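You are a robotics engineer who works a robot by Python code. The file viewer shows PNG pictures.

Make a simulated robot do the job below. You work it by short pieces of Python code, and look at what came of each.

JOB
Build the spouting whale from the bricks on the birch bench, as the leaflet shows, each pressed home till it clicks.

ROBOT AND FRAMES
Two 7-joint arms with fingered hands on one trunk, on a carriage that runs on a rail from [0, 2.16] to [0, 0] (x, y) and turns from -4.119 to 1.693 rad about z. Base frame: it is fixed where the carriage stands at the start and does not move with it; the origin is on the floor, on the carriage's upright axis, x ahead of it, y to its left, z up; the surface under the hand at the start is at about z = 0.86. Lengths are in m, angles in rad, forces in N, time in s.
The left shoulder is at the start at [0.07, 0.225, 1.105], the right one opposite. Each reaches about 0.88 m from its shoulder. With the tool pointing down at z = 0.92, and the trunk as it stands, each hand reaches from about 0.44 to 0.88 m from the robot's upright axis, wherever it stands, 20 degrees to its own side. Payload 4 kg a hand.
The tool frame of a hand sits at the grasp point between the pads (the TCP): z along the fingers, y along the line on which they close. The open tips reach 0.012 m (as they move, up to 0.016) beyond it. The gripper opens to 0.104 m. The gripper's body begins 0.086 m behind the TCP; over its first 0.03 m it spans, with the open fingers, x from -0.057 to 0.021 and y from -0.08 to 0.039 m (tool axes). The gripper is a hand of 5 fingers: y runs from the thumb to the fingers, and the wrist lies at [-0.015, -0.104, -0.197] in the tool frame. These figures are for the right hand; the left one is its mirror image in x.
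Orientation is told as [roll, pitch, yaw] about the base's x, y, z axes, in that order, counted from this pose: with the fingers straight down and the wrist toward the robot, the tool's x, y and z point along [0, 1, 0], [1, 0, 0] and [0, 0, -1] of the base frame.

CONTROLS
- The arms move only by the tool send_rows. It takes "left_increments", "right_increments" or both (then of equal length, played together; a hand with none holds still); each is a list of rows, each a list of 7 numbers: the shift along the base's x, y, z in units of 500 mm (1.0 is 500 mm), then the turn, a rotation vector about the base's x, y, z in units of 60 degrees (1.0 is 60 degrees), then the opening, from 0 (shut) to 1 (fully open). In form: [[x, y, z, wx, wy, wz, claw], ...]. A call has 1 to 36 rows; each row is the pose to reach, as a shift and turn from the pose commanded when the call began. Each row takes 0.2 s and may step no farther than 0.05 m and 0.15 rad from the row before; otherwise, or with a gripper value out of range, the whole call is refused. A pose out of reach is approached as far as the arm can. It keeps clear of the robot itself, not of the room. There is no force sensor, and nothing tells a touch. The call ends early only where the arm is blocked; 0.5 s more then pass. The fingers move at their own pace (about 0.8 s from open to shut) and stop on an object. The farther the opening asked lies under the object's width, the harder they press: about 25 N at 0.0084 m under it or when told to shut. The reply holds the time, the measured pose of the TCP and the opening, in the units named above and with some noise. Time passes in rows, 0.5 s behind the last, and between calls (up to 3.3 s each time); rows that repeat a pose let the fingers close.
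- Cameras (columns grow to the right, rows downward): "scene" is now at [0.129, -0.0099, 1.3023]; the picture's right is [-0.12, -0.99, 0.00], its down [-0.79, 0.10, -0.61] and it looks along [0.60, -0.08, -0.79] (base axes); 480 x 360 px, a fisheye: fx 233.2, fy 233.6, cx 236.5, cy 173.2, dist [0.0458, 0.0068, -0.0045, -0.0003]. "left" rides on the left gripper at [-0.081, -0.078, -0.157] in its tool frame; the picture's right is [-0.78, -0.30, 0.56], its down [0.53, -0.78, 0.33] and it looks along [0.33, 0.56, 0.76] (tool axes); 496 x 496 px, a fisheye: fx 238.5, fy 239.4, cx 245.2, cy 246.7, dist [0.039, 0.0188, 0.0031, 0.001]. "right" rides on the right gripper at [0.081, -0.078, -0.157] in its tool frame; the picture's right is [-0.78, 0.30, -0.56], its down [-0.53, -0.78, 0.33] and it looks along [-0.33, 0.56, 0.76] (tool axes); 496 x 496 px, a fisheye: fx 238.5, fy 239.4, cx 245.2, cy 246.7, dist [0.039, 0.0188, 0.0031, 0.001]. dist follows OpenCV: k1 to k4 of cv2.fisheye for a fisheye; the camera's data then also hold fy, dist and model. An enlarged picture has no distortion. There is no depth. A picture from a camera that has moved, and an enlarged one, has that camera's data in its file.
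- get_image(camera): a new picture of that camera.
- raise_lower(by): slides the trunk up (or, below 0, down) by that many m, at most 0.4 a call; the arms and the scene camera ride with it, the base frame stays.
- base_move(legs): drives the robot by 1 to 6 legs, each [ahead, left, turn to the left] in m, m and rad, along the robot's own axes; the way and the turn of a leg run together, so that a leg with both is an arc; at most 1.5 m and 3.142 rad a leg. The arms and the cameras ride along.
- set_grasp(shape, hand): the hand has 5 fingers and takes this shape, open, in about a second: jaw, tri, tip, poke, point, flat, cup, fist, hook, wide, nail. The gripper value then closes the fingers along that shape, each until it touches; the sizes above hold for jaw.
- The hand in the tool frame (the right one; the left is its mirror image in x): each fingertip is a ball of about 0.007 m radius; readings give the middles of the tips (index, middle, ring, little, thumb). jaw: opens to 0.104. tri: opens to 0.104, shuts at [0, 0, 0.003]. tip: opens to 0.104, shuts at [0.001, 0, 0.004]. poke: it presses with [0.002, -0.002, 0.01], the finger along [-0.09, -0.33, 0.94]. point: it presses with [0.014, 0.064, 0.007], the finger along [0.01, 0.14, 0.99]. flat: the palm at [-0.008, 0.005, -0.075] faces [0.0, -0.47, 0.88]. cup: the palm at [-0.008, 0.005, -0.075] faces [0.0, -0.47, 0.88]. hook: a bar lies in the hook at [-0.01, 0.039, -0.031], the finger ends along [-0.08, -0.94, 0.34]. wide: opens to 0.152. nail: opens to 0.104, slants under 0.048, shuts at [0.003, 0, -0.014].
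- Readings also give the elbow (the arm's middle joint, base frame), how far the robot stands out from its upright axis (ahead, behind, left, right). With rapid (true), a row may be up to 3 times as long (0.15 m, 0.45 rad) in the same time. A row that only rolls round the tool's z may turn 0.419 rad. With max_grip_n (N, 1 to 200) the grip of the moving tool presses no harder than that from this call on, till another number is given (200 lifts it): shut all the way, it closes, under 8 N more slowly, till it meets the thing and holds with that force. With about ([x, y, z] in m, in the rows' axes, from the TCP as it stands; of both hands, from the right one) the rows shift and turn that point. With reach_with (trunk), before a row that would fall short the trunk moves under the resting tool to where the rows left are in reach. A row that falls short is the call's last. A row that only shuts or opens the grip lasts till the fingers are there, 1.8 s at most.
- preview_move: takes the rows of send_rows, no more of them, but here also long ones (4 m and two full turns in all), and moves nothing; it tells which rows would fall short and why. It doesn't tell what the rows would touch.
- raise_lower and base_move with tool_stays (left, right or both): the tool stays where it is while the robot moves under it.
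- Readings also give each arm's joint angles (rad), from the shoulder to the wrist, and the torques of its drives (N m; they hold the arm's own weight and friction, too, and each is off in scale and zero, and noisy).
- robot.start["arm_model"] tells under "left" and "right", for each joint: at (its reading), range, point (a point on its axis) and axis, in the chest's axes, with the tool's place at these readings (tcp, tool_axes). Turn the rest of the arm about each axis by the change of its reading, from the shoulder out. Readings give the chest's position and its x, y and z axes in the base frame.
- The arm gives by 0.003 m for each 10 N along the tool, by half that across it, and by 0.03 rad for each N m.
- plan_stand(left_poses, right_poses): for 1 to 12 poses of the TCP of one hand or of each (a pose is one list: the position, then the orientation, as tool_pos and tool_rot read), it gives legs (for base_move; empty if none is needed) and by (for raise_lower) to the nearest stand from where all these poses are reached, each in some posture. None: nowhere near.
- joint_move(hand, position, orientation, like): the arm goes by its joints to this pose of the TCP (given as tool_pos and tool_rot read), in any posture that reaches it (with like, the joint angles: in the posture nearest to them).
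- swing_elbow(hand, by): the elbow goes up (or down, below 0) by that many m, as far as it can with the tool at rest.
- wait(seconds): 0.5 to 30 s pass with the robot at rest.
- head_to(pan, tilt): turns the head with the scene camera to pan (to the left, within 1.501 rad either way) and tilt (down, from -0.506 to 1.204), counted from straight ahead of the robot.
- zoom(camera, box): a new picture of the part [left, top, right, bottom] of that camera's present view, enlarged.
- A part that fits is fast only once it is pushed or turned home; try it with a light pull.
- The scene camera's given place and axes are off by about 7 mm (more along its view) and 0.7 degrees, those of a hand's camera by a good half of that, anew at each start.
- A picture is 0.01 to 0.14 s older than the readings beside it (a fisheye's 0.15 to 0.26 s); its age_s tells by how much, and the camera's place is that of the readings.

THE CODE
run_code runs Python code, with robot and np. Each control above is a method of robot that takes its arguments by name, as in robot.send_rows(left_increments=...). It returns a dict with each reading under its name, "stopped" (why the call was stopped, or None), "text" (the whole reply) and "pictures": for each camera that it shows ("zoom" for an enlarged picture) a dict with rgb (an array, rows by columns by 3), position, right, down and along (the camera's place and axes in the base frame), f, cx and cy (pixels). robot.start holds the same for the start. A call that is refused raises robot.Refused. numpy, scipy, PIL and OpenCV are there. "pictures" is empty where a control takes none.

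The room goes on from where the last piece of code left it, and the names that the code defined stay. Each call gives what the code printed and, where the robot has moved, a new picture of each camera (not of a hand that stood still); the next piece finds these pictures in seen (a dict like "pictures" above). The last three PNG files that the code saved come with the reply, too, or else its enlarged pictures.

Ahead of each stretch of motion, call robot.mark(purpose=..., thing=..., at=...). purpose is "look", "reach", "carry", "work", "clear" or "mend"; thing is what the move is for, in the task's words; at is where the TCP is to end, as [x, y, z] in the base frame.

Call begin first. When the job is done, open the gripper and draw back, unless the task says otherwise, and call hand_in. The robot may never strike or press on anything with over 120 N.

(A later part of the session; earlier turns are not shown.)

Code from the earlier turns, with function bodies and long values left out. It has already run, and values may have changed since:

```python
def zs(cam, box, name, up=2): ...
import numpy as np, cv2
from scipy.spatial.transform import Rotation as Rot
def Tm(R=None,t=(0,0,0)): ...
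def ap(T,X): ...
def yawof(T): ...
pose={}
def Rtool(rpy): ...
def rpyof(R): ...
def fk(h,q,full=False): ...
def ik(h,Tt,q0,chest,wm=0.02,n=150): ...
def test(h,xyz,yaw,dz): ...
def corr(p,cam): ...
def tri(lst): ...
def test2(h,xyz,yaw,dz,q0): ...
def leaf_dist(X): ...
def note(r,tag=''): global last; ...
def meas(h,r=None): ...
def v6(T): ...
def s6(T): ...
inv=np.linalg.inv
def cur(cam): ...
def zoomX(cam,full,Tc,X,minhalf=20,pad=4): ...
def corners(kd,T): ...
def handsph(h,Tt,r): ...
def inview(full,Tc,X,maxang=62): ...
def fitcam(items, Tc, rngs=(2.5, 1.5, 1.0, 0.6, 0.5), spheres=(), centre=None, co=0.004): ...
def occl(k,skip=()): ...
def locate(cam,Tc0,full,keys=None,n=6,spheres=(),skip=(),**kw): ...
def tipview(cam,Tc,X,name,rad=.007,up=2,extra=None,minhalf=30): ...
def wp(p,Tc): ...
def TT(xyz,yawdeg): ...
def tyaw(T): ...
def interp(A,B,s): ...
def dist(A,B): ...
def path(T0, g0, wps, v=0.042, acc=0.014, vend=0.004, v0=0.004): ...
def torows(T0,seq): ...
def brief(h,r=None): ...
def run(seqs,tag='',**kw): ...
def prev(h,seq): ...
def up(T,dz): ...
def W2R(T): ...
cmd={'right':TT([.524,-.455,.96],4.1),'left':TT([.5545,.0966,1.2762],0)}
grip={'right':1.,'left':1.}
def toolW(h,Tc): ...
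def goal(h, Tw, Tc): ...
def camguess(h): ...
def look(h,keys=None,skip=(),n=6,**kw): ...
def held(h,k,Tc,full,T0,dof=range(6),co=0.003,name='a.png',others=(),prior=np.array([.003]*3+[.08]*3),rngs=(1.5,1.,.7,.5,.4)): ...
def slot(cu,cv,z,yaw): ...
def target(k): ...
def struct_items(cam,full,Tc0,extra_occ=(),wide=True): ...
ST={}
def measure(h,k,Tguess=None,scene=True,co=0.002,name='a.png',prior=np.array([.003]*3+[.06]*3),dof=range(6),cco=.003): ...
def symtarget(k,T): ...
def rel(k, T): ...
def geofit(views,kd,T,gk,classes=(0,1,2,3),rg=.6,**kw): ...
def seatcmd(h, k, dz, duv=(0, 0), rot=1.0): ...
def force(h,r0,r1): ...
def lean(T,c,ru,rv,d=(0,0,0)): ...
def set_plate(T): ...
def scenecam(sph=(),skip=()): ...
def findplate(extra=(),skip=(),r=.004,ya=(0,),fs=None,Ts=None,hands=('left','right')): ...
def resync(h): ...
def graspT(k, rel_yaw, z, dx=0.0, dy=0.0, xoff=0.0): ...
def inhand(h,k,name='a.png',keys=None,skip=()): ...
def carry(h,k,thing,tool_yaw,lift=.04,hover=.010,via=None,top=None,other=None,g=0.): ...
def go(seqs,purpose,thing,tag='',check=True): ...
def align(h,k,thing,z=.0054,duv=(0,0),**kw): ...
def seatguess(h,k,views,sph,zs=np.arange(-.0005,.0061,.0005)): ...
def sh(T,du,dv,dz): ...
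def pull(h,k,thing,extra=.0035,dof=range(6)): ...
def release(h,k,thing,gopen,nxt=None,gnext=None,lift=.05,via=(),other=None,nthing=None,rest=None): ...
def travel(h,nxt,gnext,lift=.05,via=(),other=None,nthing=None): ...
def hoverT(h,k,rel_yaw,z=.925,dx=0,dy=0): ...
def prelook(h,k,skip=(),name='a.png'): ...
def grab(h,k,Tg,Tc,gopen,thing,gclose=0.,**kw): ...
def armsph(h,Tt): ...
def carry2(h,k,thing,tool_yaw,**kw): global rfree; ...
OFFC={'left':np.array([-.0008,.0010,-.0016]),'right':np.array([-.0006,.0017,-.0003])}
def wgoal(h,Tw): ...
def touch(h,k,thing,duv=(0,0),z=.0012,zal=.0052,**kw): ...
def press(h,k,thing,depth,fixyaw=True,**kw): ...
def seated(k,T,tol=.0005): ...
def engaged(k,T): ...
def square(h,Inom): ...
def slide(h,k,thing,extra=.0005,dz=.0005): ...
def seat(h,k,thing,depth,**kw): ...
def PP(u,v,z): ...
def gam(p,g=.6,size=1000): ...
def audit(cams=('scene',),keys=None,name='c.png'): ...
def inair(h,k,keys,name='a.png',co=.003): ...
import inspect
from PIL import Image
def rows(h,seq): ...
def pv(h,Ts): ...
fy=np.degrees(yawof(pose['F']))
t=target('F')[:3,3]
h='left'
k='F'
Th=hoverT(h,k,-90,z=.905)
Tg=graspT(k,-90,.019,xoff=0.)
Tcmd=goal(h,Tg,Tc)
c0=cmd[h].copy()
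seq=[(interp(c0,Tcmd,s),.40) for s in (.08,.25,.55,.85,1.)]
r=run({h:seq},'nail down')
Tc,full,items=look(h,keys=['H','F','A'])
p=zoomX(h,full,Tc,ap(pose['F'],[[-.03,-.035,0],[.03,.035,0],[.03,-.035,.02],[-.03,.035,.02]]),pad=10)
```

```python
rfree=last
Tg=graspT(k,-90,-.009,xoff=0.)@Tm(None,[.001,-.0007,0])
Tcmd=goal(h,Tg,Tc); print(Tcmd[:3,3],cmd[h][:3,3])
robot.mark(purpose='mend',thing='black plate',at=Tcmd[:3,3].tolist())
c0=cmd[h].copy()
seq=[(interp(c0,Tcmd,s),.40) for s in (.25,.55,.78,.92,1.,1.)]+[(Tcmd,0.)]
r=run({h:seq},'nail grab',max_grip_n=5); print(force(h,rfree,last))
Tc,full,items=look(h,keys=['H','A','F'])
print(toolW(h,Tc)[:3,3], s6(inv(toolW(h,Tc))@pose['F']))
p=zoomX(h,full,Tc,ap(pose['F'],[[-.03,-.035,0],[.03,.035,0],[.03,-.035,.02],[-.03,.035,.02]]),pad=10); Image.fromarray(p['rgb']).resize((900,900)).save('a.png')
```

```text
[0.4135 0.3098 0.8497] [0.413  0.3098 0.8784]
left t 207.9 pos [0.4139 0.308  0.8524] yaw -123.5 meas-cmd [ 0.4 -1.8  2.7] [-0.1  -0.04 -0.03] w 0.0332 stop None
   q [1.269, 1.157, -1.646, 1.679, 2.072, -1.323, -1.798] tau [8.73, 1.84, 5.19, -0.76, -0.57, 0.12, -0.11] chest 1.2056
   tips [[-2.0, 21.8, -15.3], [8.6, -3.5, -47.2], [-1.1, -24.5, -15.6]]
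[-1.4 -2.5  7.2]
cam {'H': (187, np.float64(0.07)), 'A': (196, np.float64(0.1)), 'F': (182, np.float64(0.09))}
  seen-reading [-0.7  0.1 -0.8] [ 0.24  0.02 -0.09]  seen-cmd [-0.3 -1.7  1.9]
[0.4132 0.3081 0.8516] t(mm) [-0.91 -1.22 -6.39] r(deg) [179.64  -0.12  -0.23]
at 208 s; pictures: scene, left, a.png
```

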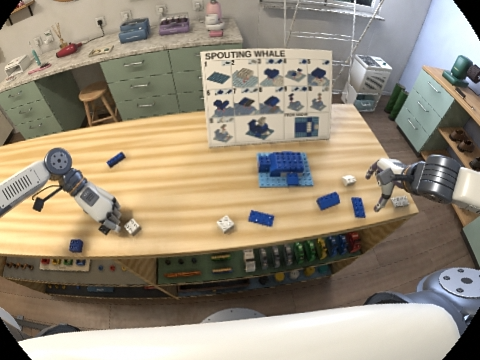

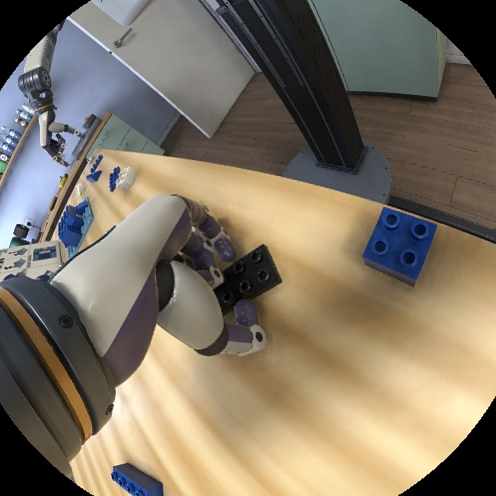

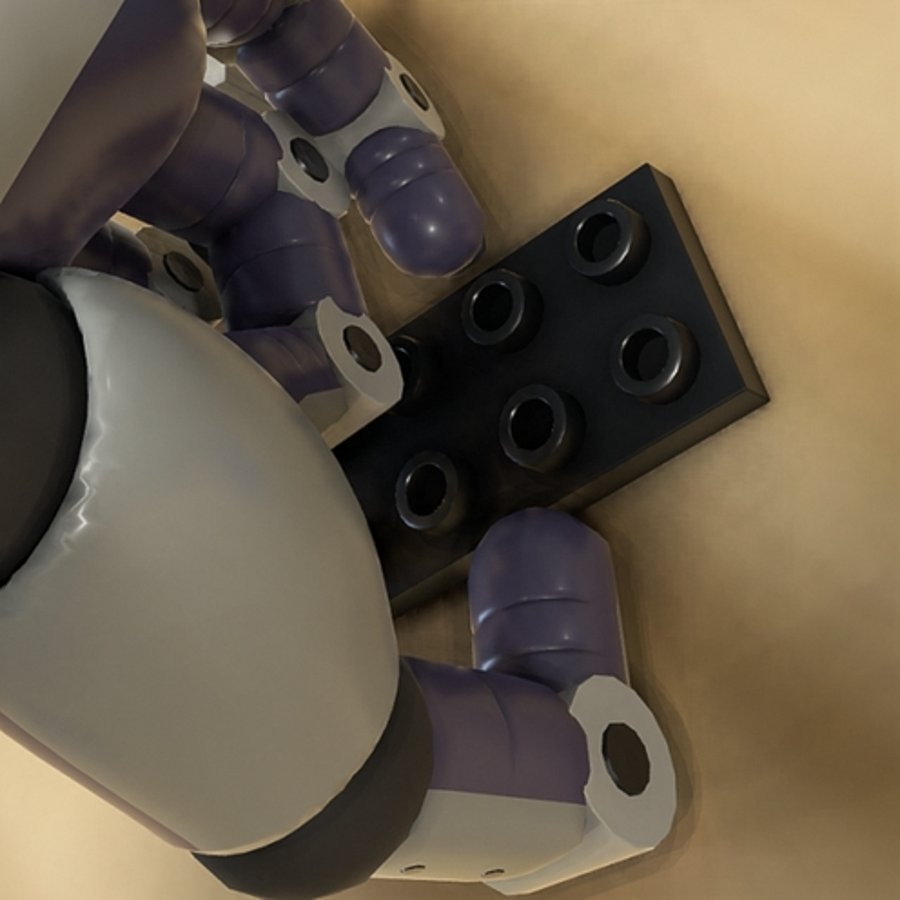

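```python
ST[h,'inh']=inv(Tc)@up(pose['F'],0)
c0=cmd[h].copy()
seq=[(up(c0,z),0.) for z in (.003,.008,.016,.024,.031,.035)]
robot.mark(purpose='carry',thing='black plate',at=seq[-1][0][:3,3].tolist())
r=run({h:seq},'lift F')
Tc,full,items=look(h,keys=['H','A'],skip=('F',))
T,p=held(h,k,Tc,full,Tc@ST[h,'inh'],name='a.png',co=.003)
print(' in tool',s6(inv(toolW(h,Tc))@T))
Image.fromarray(p['rgb']).resize((900,900)).save('b.png')
```

```text
left t 209.5 pos [0.414  0.3101 0.8837] yaw -123.5 meas-cmd [ 0.5  0.3 -1. ] [ 0.33 -0.12  0.02] w 0.0252 stop None
   q [1.311, 1.187, -1.609, 1.717, 2.082, -1.382, -1.754] tau [10.86, 0.52, 7.24, 0.15, 0.73, -0.23, -0.1] chest 1.2049
   tips [[-2.6, 16.6, -13.0], [8.9, -4.4, -56.0], [-3.2, -25.0, -13.8]]
cam {'H': (89, np.float64(0.11)), 'A': (228, np.float64(0.05))}
  seen-reading [-2.1  0.4  1.2] [-0.63  0.67 -0.02]  seen-cmd [-1.6  0.7  0.2]
held F [(57, 185, 0.65)] pos [0.4148 0.3135 0.8907] rpy [  0.58   2.17 -32.76]
 in tool t(mm) [ 0.69 -4.14 -5.82] r(deg) [-179.09    1.13   -2.8 ]
at 210 s; pictures: scene, left, a.png, b.png
```

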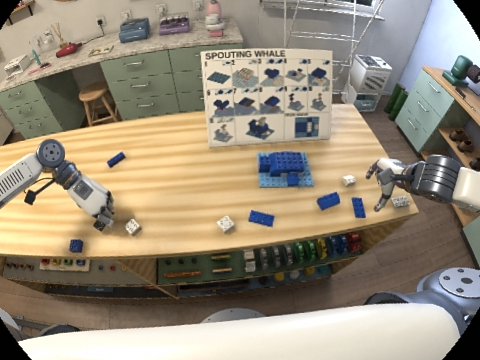

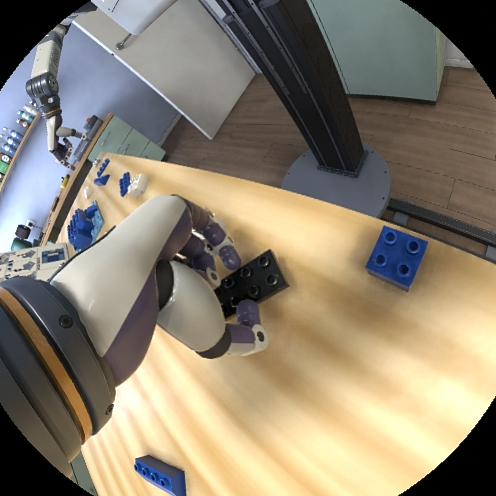

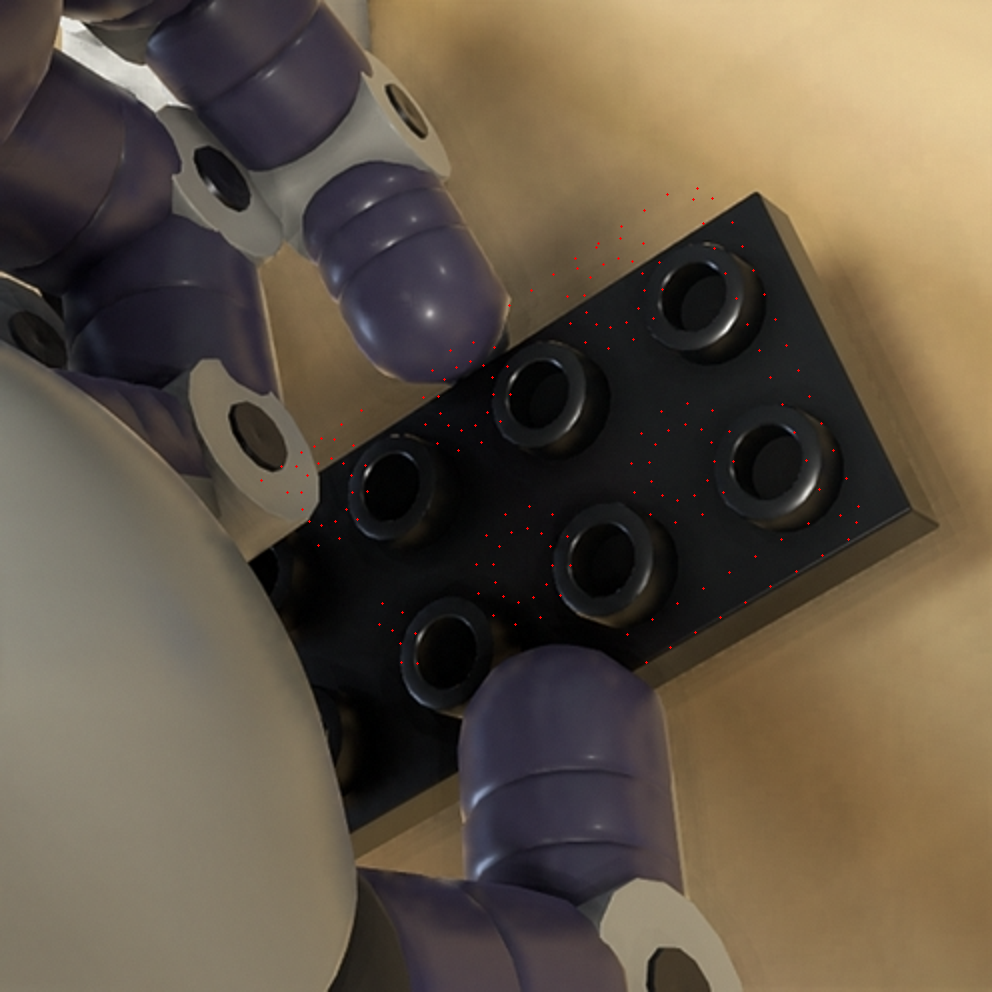

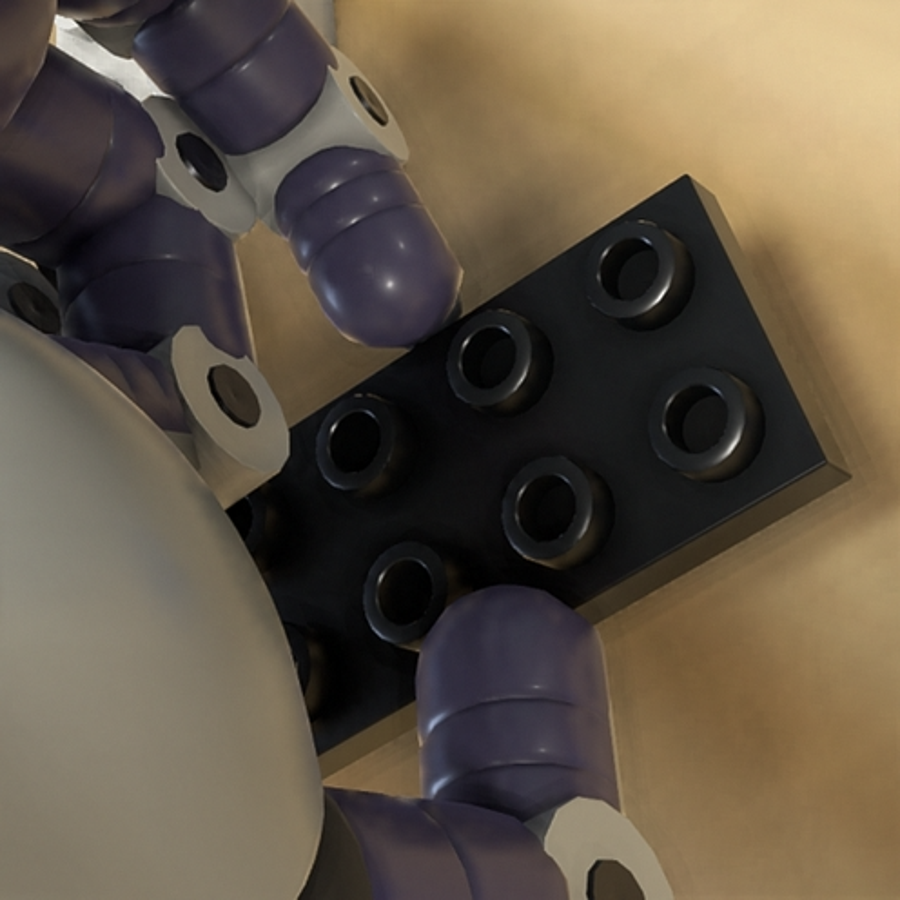

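```python
Tc,full,items=look(h,keys=['H','A'],skip=('F',))
I0=inv(toolW(h,Tc))@(Tc@ST[h,'inh']); I0[:3,3]=[-.003,-.0045,-.0055]
T,p=held(h,k,Tc,full,toolW(h,Tc)@I0,name='a.png',co=.004)
print(' in tool',s6(inv(toolW(h,Tc))@T))
r=robot.get_image(camera='left'); print(r['text'] if 'text' in r else '')
zs('scene',[90,200,150,260],'b.png')
```

```text
cam {'H': (88, np.float64(0.11)), 'A': (229, np.float64(0.05))}
  seen-reading [-2.1  0.4  1.2] [-0.63  0.68 -0.02]  seen-cmd [-1.5  0.7  0.2]
held F [(186, 203, 0.2)] pos [0.4125 0.3149 0.8851] rpy [ -1.22  -2.48 -32.13]
 in tool t(mm) [-1.95 -4.02 -0.21] r(deg) [179.06  -2.07  -4.51]
taken
5.79 times; it has an f, cx and cy of its own
at 210 s; pictures: a.png, b.png
```

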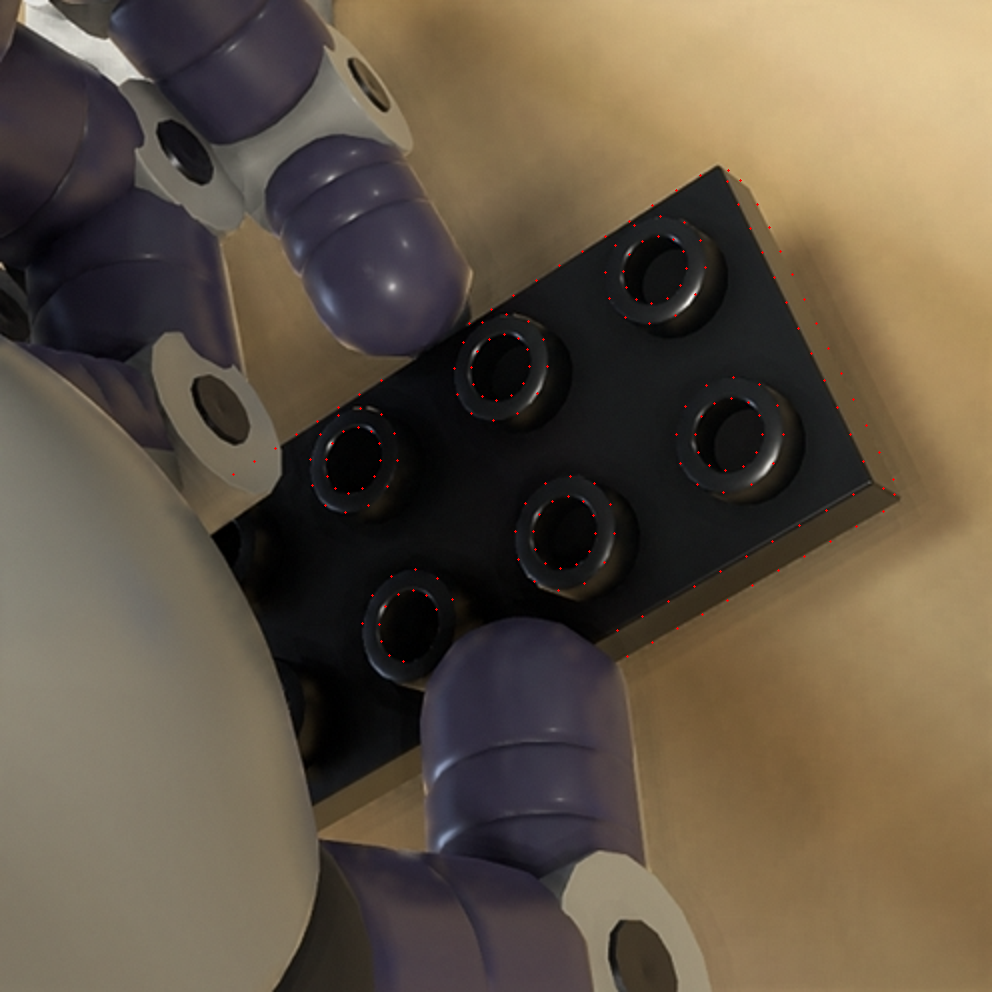

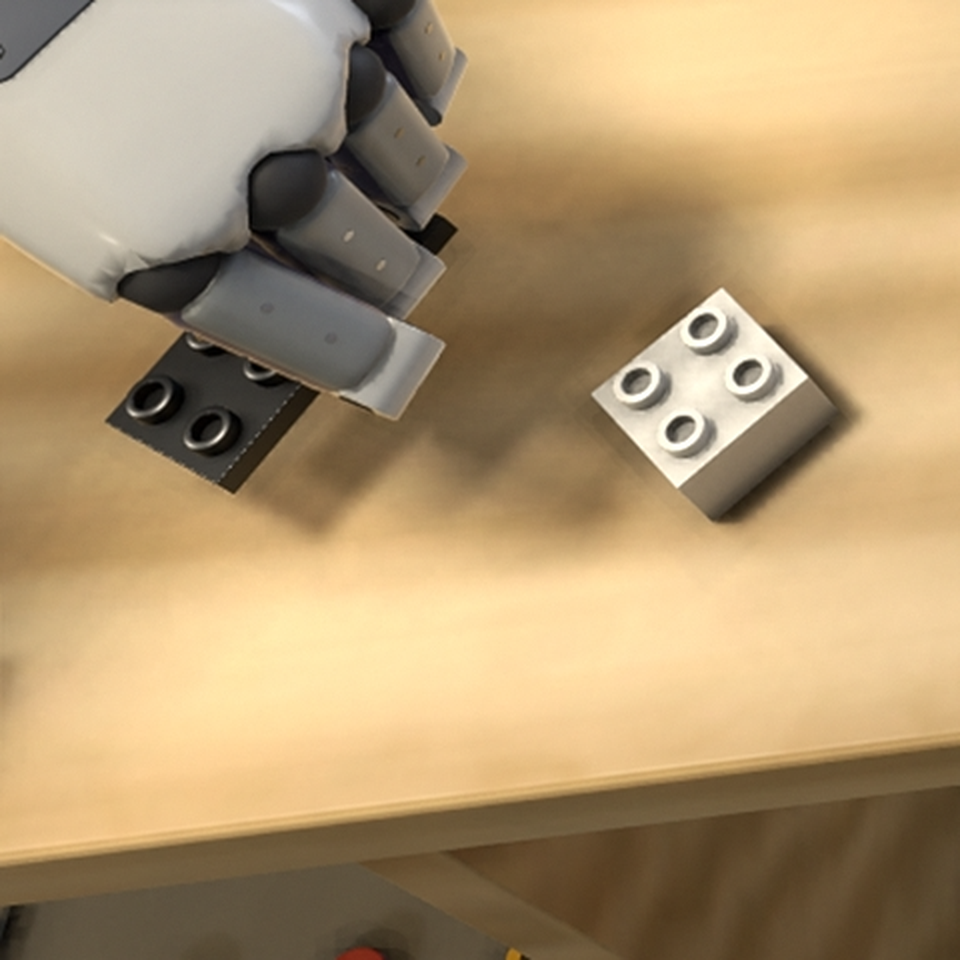

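```python
ST[h,'inh']=inv(Tc)@T; ST[h,'Tc']=camguess(h); ST[h,'Tb']=ST[h,'Tc']@ST[h,'inh']
print(s6(inv(toolW(h,ST[h,'Tc']))@ST[h,'Tb']), ST[h,'Tb'][:3,3])
ThS=hoverT('right','S',90,z=.915)
r=pv('right',[ThS,up(ThS,-.065),ThS,TT([*target('S')[:2,3],.94],83.4),TT([*target('S')[:2,3],.90],83.4)])
seq=carry(h,k,'black plate',-96,lift=.035,hover=.011)
print(len(seq)); 
for T_,g_ in seq: print(np.round(T_[:3,3],4),round(np.degrees(yawof(T_)),1),g_)
print(target('F')[:3,3])
```

```text
t(mm) [-1.95 -4.02 -0.21] r(deg) [179.06  -2.07  -4.51] [0.4143 0.3165 0.884 ]
every row is in reach
right fingertips at the last pose, as now bent (base frame): [[0.545, -0.161, 0.896], [0.548, -0.214, 0.947], [0.564, -0.22, 0.955], [0.575, -0.222, 0.962], [0.534, -0.259, 0.897]]
hover [ 0.5371 -0.2462  0.9147] [ -2.9   0.8 -98. ]
19
[0.4135 0.3095 0.8954] -33.5 0.0
[0.416  0.2985 0.9157] -33.0 0.0
[0.4238 0.2631 0.921 ] -31.4 0.0
[0.4328 0.223  0.9221] -29.5 0.0
[0.4417 0.1829 0.9232] -27.7 0.0
[0.4506 0.1429 0.9242] -25.8 0.0
[0.4595 0.1028 0.9253] -24.0 0.0
[0.4684 0.0627 0.9264] -22.1 0.0
[0.4773 0.0226 0.9275] -20.3 0.0
[ 0.4863 -0.0175  0.9286] -18.5 0.0
[ 0.4952 -0.0576  0.9296] -16.6 0.0
[ 0.5041 -0.0976  0.9307] -14.8 0.0
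[ 0.513  -0.1377  0.9318] -12.9 0.0
[ 0.5219 -0.1777  0.9329] -11.1 0.0
[ 0.5294 -0.2116  0.9338] -9.5 0.0
[ 0.535  -0.2366  0.9332] -8.4 0.0
[ 0.5371 -0.2458  0.9214] -8.0 0.0
[ 0.5371 -0.2462  0.9147] -7.9 0.0
[ 0.5371 -0.2462  0.9147] -7.9 0.0
[ 0.5358 -0.2416  0.9028]
at 210 s; pictures: scene
```

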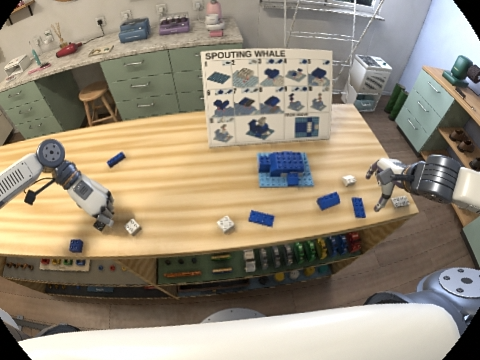

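```python
robot.mark(purpose='carry',thing='black plate',at=seq[-1][0][:3,3].tolist())
sr=path(cmd['right'],grip['right'],[(ThS,.8,0)],vend=.002)
carry2(h,k,'black plate',-96,lift=.035,hover=.011,other={'right':sr})
Tc,Tb=measure(h,k,co=.003)
print(' in tool',s6(inv(toolW(h,Tc))@Tb))
```

```text
hover [ 0.5371 -0.2462  0.9147] [ -2.9   0.8 -98. ]
left t 213.6 pos [ 0.5369 -0.247   0.9134] yaw -98.1 meas-cmd [-0.2 -0.8 -1.3] [-0.    0.2  -0.16] w 0.0263 stop None
   q [1.398, -0.307, -1.606, 0.663, 1.97, -1.044, -0.885] tau [18.16, -3.79, 4.81, 0.13, 0.62, 0.39, -0.06] chest 1.2073
   tips [[-2.6, 16.6, -13.0], [9.0, -3.6, -56.4], [-0.1, -24.6, -15.1]]
right t 213.6 pos [ 0.3753 -0.3987  0.9146] yaw 78.4 meas-cmd [-1.  -0.3 -0.7] [-0.07 -0.04  0.05] w 0.0812 stop None
   q [0.649, 1.642, -0.991, 1.888, 2.197, -1.014, -1.401] tau [6.27, 12.12, 6.67, 0.11, 0.65, 0.22, 0.01] chest 1.2073
   tips [[0.0, 49.2, 3.4], [-9.3, -2.8, -47.6], [-0.6, -49.3, 3.4]]
cam [(808, 0.08), None, (48, 0.2), (53, 0.22), (38, 0.18), None, (135, 0.15), (52, 0.07), (191, 0.13), (246, 0.09), (189, 0.07)] seen-reading [-0.2  1.4 -0.6] [ 0.07 -0.05 -0.03]
 hand view  [(193, 198, 0.13)] t(mm) [-0.43  1.35 10.32] r(deg) [ 1.56  1.25 -4.38]
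 both views [(193, 198, 0.13), (240, 264, 0.43)] t(mm) [-0.36  1.39 10.22] r(deg) [ 1.6   1.26 -4.41]
 moved in hand t(mm) [ 1.79 -0.06 -0.1 ] r(deg) [ 1.33 -1.75 -4.22]
 in tool t(mm) [-0.15 -4.   -0.2 ] r(deg) [-179.21   -4.46    7.28]
at 214 s; pictures: scene, right, left, a.png
```

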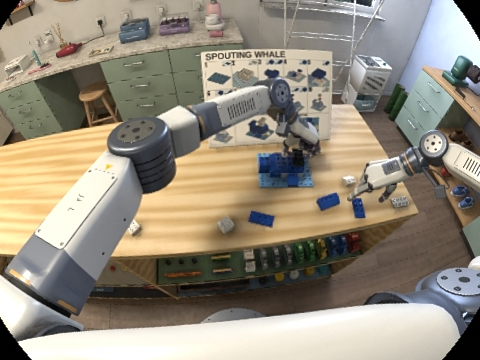

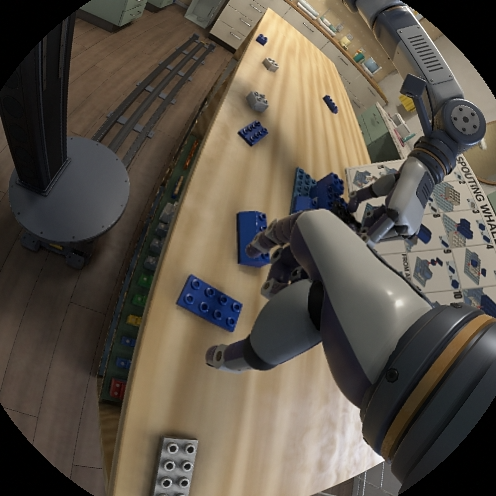

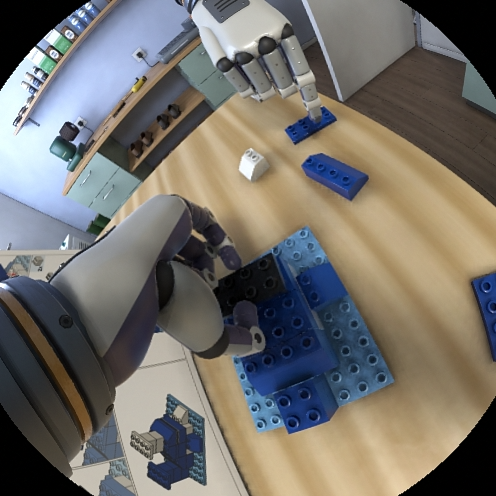

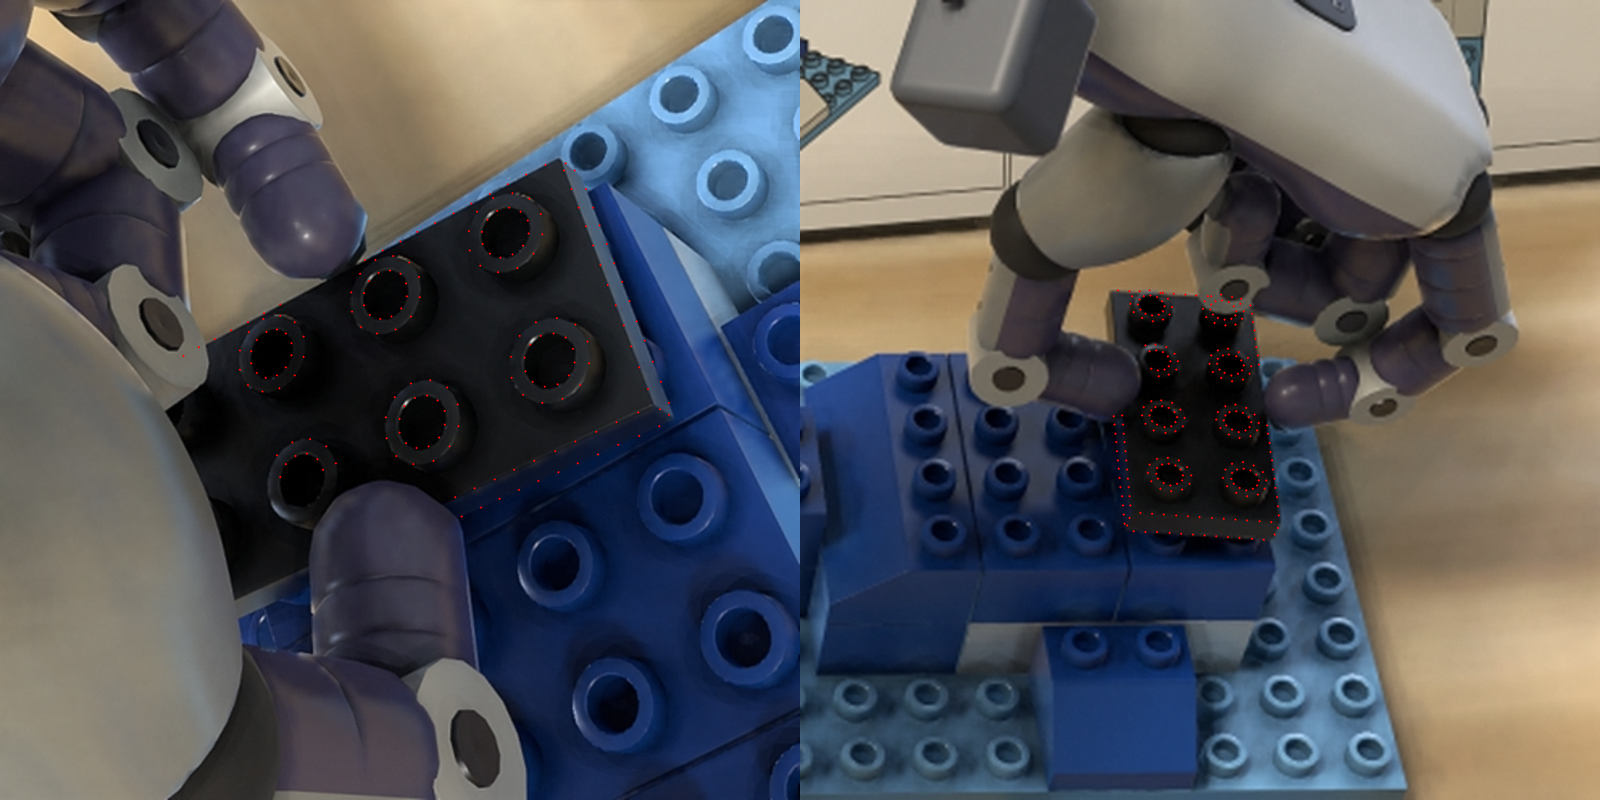

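```python
align(h,k,'black plate',z=.0056); rfree=note(robot.wait(seconds=.5))
Tc,Tb=measure(h,k,co=.002)
print(' in tool',s6(inv(toolW(h,Tc))@Tb))
```

```text
left t 214.9 pos [ 0.538  -0.2467  0.9094] yaw -93.8 meas-cmd [ 2.  -0.3 -0.8] [-0.01 -0.16 -0.21] w 0.0257 stop None
   q [1.384, -0.278, -1.607, 0.71, 1.957, -0.991, -0.801] tau [17.55, -4.45, 5.7, 0.59, 0.66, 0.26, -0.17] chest 1.2073
   tips [[-2.6, 16.6, -13.0], [9.0, -3.6, -56.4], [-2.2, -25.1, -15.1]]
cam [(837, 0.09), None, (47, 0.14), (47, 0.23), (37, 0.18), None, (135, 0.15), (50, 0.08), (170, 0.13), (220, 0.1), (187, 0.07)] seen-reading [-0.8  0.9 -1.6] [-0.19  0.01 -0.02]
 hand view  [(196, 201, 0.14)] t(mm) [0.07 0.71 5.12] r(deg) [-0.04 -0.78  2.38]
 both views [(196, 201, 0.14), (236, 261, 0.4)] t(mm) [0.12 0.73 5.05] r(deg) [-0.02 -0.8   2.35]
 moved in hand t(mm) [-0.72 -0.08 -0.19] r(deg) [-0.8   0.28  2.5 ]
 in tool t(mm) [-0.85 -3.96  0.05] r(deg) [179.56   0.59  -6.84]
at 215 s; pictures: scene, left, a.png
```

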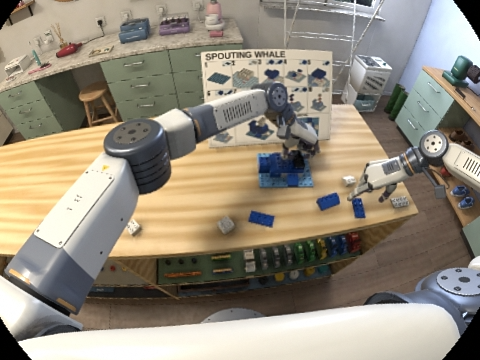

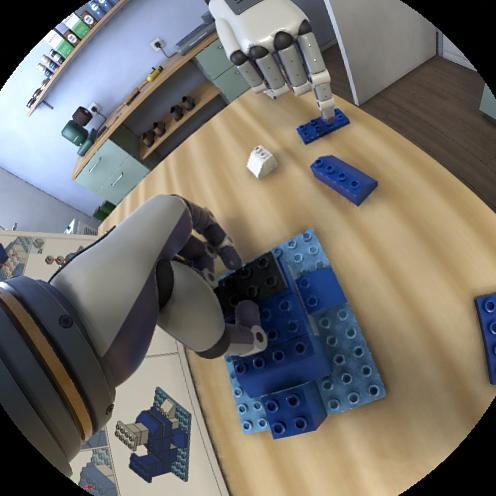

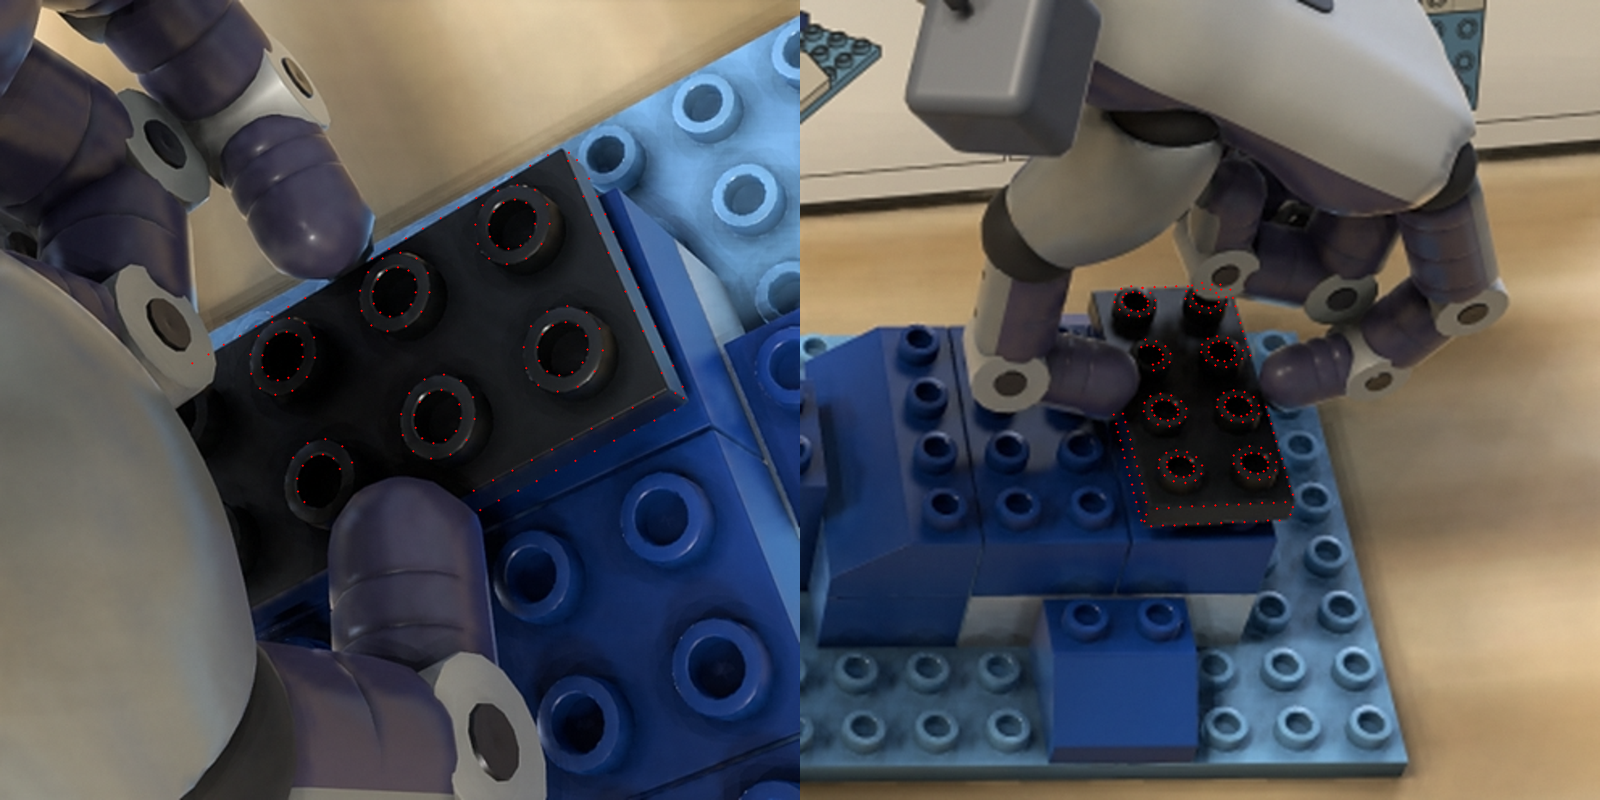

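```python
for i in range(2):
    rfree=note(robot.wait(seconds=.5)); print(last['left_fingertips'][0],last['left_fingertips'][4],last['left_gripper_width'])
    Tc,Tb=measure(h,k,co=.002)
```

```text
[-0.0026, 0.0166, -0.013] [-0.0022, -0.0251, -0.0151] 0.0257
cam [(833, 0.09), None, (46, 0.13), (47, 0.22), (37, 0.17), None, (135, 0.14), (51, 0.05), (169, 0.12), (221, 0.1), (187, 0.06)] seen-reading [-0.9  0.8 -1.7] [-0.19 -0.01 -0.05]
 hand view  [(197, 200, 0.14)] t(mm) [0.19 0.63 5.2 ] r(deg) [-0.01 -0.77  2.35]
 both views [(197, 201, 0.14), (230, 261, 0.4)] t(mm) [0.25 0.65 5.13] r(deg) [-0.   -0.78  2.31]
 moved in hand t(mm) [-0.01  0.    0.01] r(deg) [ 0.01 -0.   -0.01]
[-0.0026, 0.0166, -0.013] [-0.0022, -0.0251, -0.0151] 0.0257
cam [(832, 0.09), None, (46, 0.15), (47, 0.23), (36, 0.18), None, (135, 0.13), (50, 0.06), (175, 0.11), (219, 0.1), (187, 0.07)] seen-reading [-0.9  0.8 -1.6] [-0.18 -0.02 -0.05]
 hand view  [(197, 201, 0.14)] t(mm) [0.26 0.62 5.23] r(deg) [-0.03 -0.77  2.34]
 both views [(197, 201, 0.14), (235, 261, 0.37)] t(mm) [0.31 0.65 5.16] r(deg) [-0.02 -0.76  2.3 ]
 moved in hand t(mm) [ 0.   -0.01 -0.02] r(deg) [ 0.01  0.02 -0.  ]
at 216 s; pictures: scene, a.png
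```

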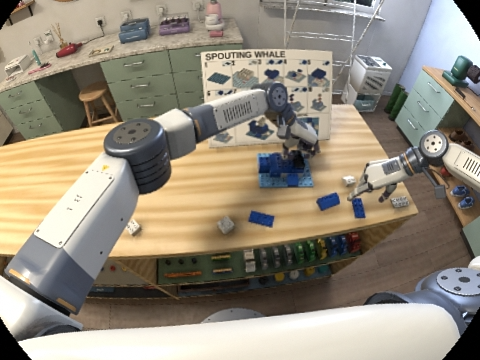

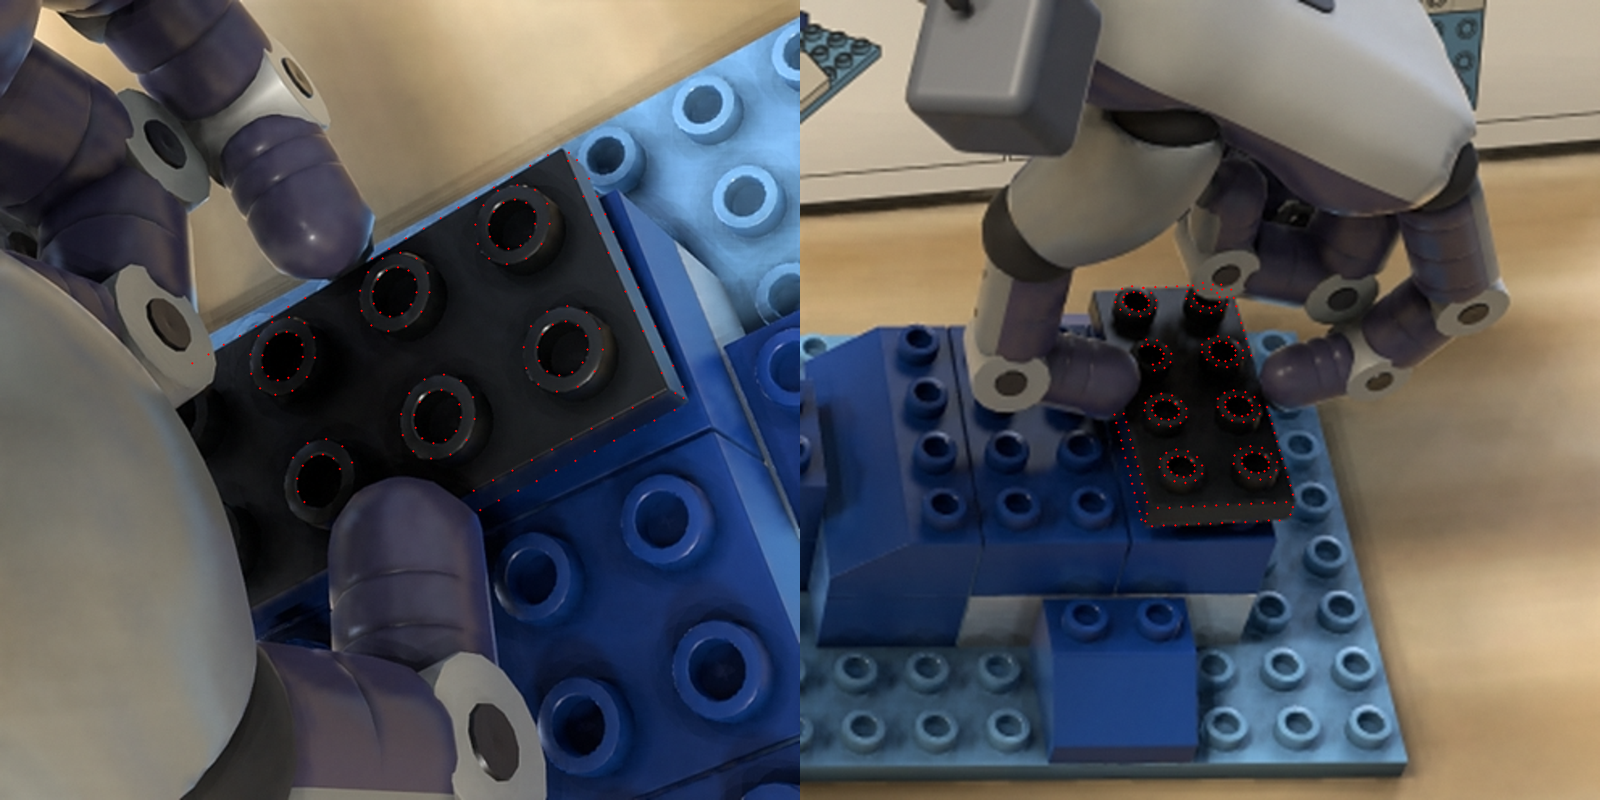

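```python
T0=seatcmd(h,k,0); ST[h,'T0']=T0; c0=cmd[h].copy()
robot.mark(purpose='work',thing='black plate',at=T0[:3,3].tolist())
Ta=up(T0,.0053)
seq=[(interp(c0,Ta,.4),0),(interp(c0,Ta,.8),0),(Ta,0),(up(T0,.0044),0),(up(T0,.0033),0),(up(T0,.0022),0)]
run({h:seq},'touch F'); note(robot.wait(seconds=.5)); print(' force',force(h,rfree,last))
Tc,Tb=measure(h,k,co=.002); print(engaged(k,Tb))
```

```text
left t 218.1 pos [ 0.5368 -0.2452  0.906 ] yaw -95.9 meas-cmd [ 1.6  0.8 -1.2] [ 0.09 -0.07  0.03] w 0.0257 stop None
   q [1.381, -0.302, -1.602, 0.667, 1.96, -1.028, -0.845] tau [16.36, -4.87, 5.88, 0.29, 0.47, 0.16, -0.1] chest 1.2073
   tips [[-2.6, 16.6, -13.0], [9.0, -3.6, -56.4], [-2.2, -25.1, -15.1]]
 force [ 0.5 -0.4  0.8]
cam [(840, 0.08), None, (48, 0.17), (47, 0.23), (34, 0.17), None, (134, 0.12), (38, 0.06), (161, 0.1), (218, 0.09), (188, 0.06)] seen-reading [-0.6 -0.5 -0. ] [-0.02  0.09  0.1 ]
 hand view  [(196, 201, 0.13)] t(mm) [-0.01  0.    3.42] r(deg) [0.19 0.13 0.07]
 both views [(196, 201, 0.13), (243, 263, 0.38)] t(mm) [0.07 0.05 3.31] r(deg) [0.24 0.1  0.04]
 moved in hand t(mm) [ 0.11 -0.01  0.11] r(deg) [-0.09 -0.28 -0.41]
True
at 219 s; pictures: scene, a.png
```

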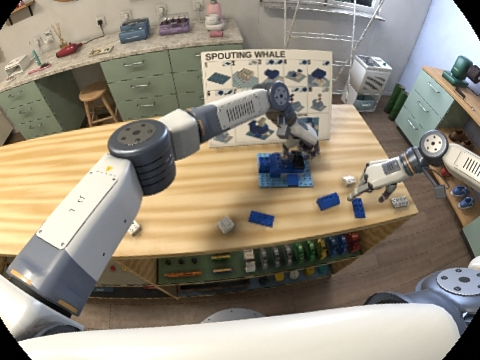

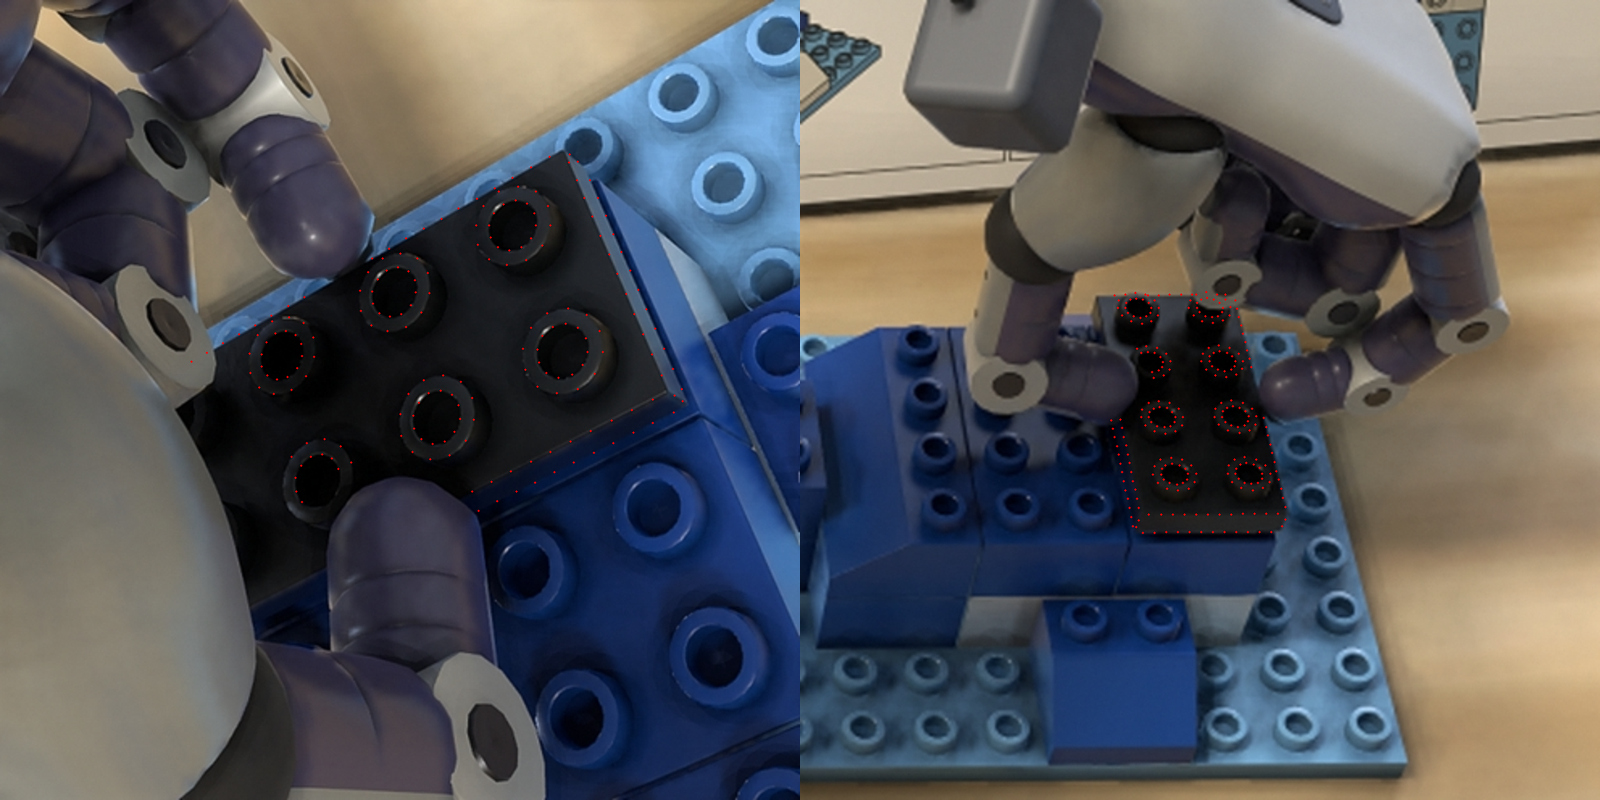

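```python
def topT(h,k,Tc,z,yaw):
    t=target(k)[:3,3]; return goal(h,TT([t[0],t[1],t[2]+z],yaw),Tc)
c0=cmd[h].copy(); Tt=topT(h,k,Tc,.037,-96.6)
robot.mark(purpose='clear',thing='black plate',at=Tt[:3,3].tolist())
seq=[(c0,.40)]+[(T_,.40) for T_,g_ in path(c0,.4,[(up(c0,.012),.4,.006),(Tt,.4,0)],vend=.003)]
run({h:seq},'release F',max_grip_n=200)
rfree=note(robot.set_grasp(shape='tri',hand=h)); grip[h]=1.
Tc,Tb=measure(h,k,Tguess=ST[h,'Tb'],co=.001); print(engaged(k,Tb))
```

```text
left t 220.7 pos [ 0.5369 -0.2424  0.9405] yaw -96.6 meas-cmd [ 2.  -0.4 -0.5] [ 0.11 -0.09  0.08] w 0.0423 stop None
   q [1.464, -0.223, -1.634, 0.848, 1.948, -0.965, -0.763] tau [17.54, -3.13, 6.23, -0.43, 0.62, 0.37, -0.07] chest 1.2055
   tips [[-0.7, 27.8, -13.1], [8.5, -2.8, -47.1], [-0.9, -28.7, -15.1]]
cam [(885, 0.08), None, (48, 0.13), (69, 0.22), (40, 0.15), (3, 0.74), (134, 0.1), (61, 0.09), (241, 0.06), (172, 0.11), (189, 0.06)] seen-reading [-0.6  0.  -1.4] [ 0.08 -0.04 -0.07]
 hand view  [(294, 297, 0.18)] t(mm) [ 0.04 -0.04  3.37] r(deg) [0.08 0.26 0.01]
 both views [(294, 297, 0.2), (283, 305, 0.43)] t(mm) [ 0.03 -0.08  3.47] r(deg) [ 0.01  0.22 -0.03]
 moved in hand t(mm) [ -2.41  -3.09 -32.66] r(deg) [0.49 4.54 0.79]
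True
at 222 s; pictures: scene, left, a.png
```

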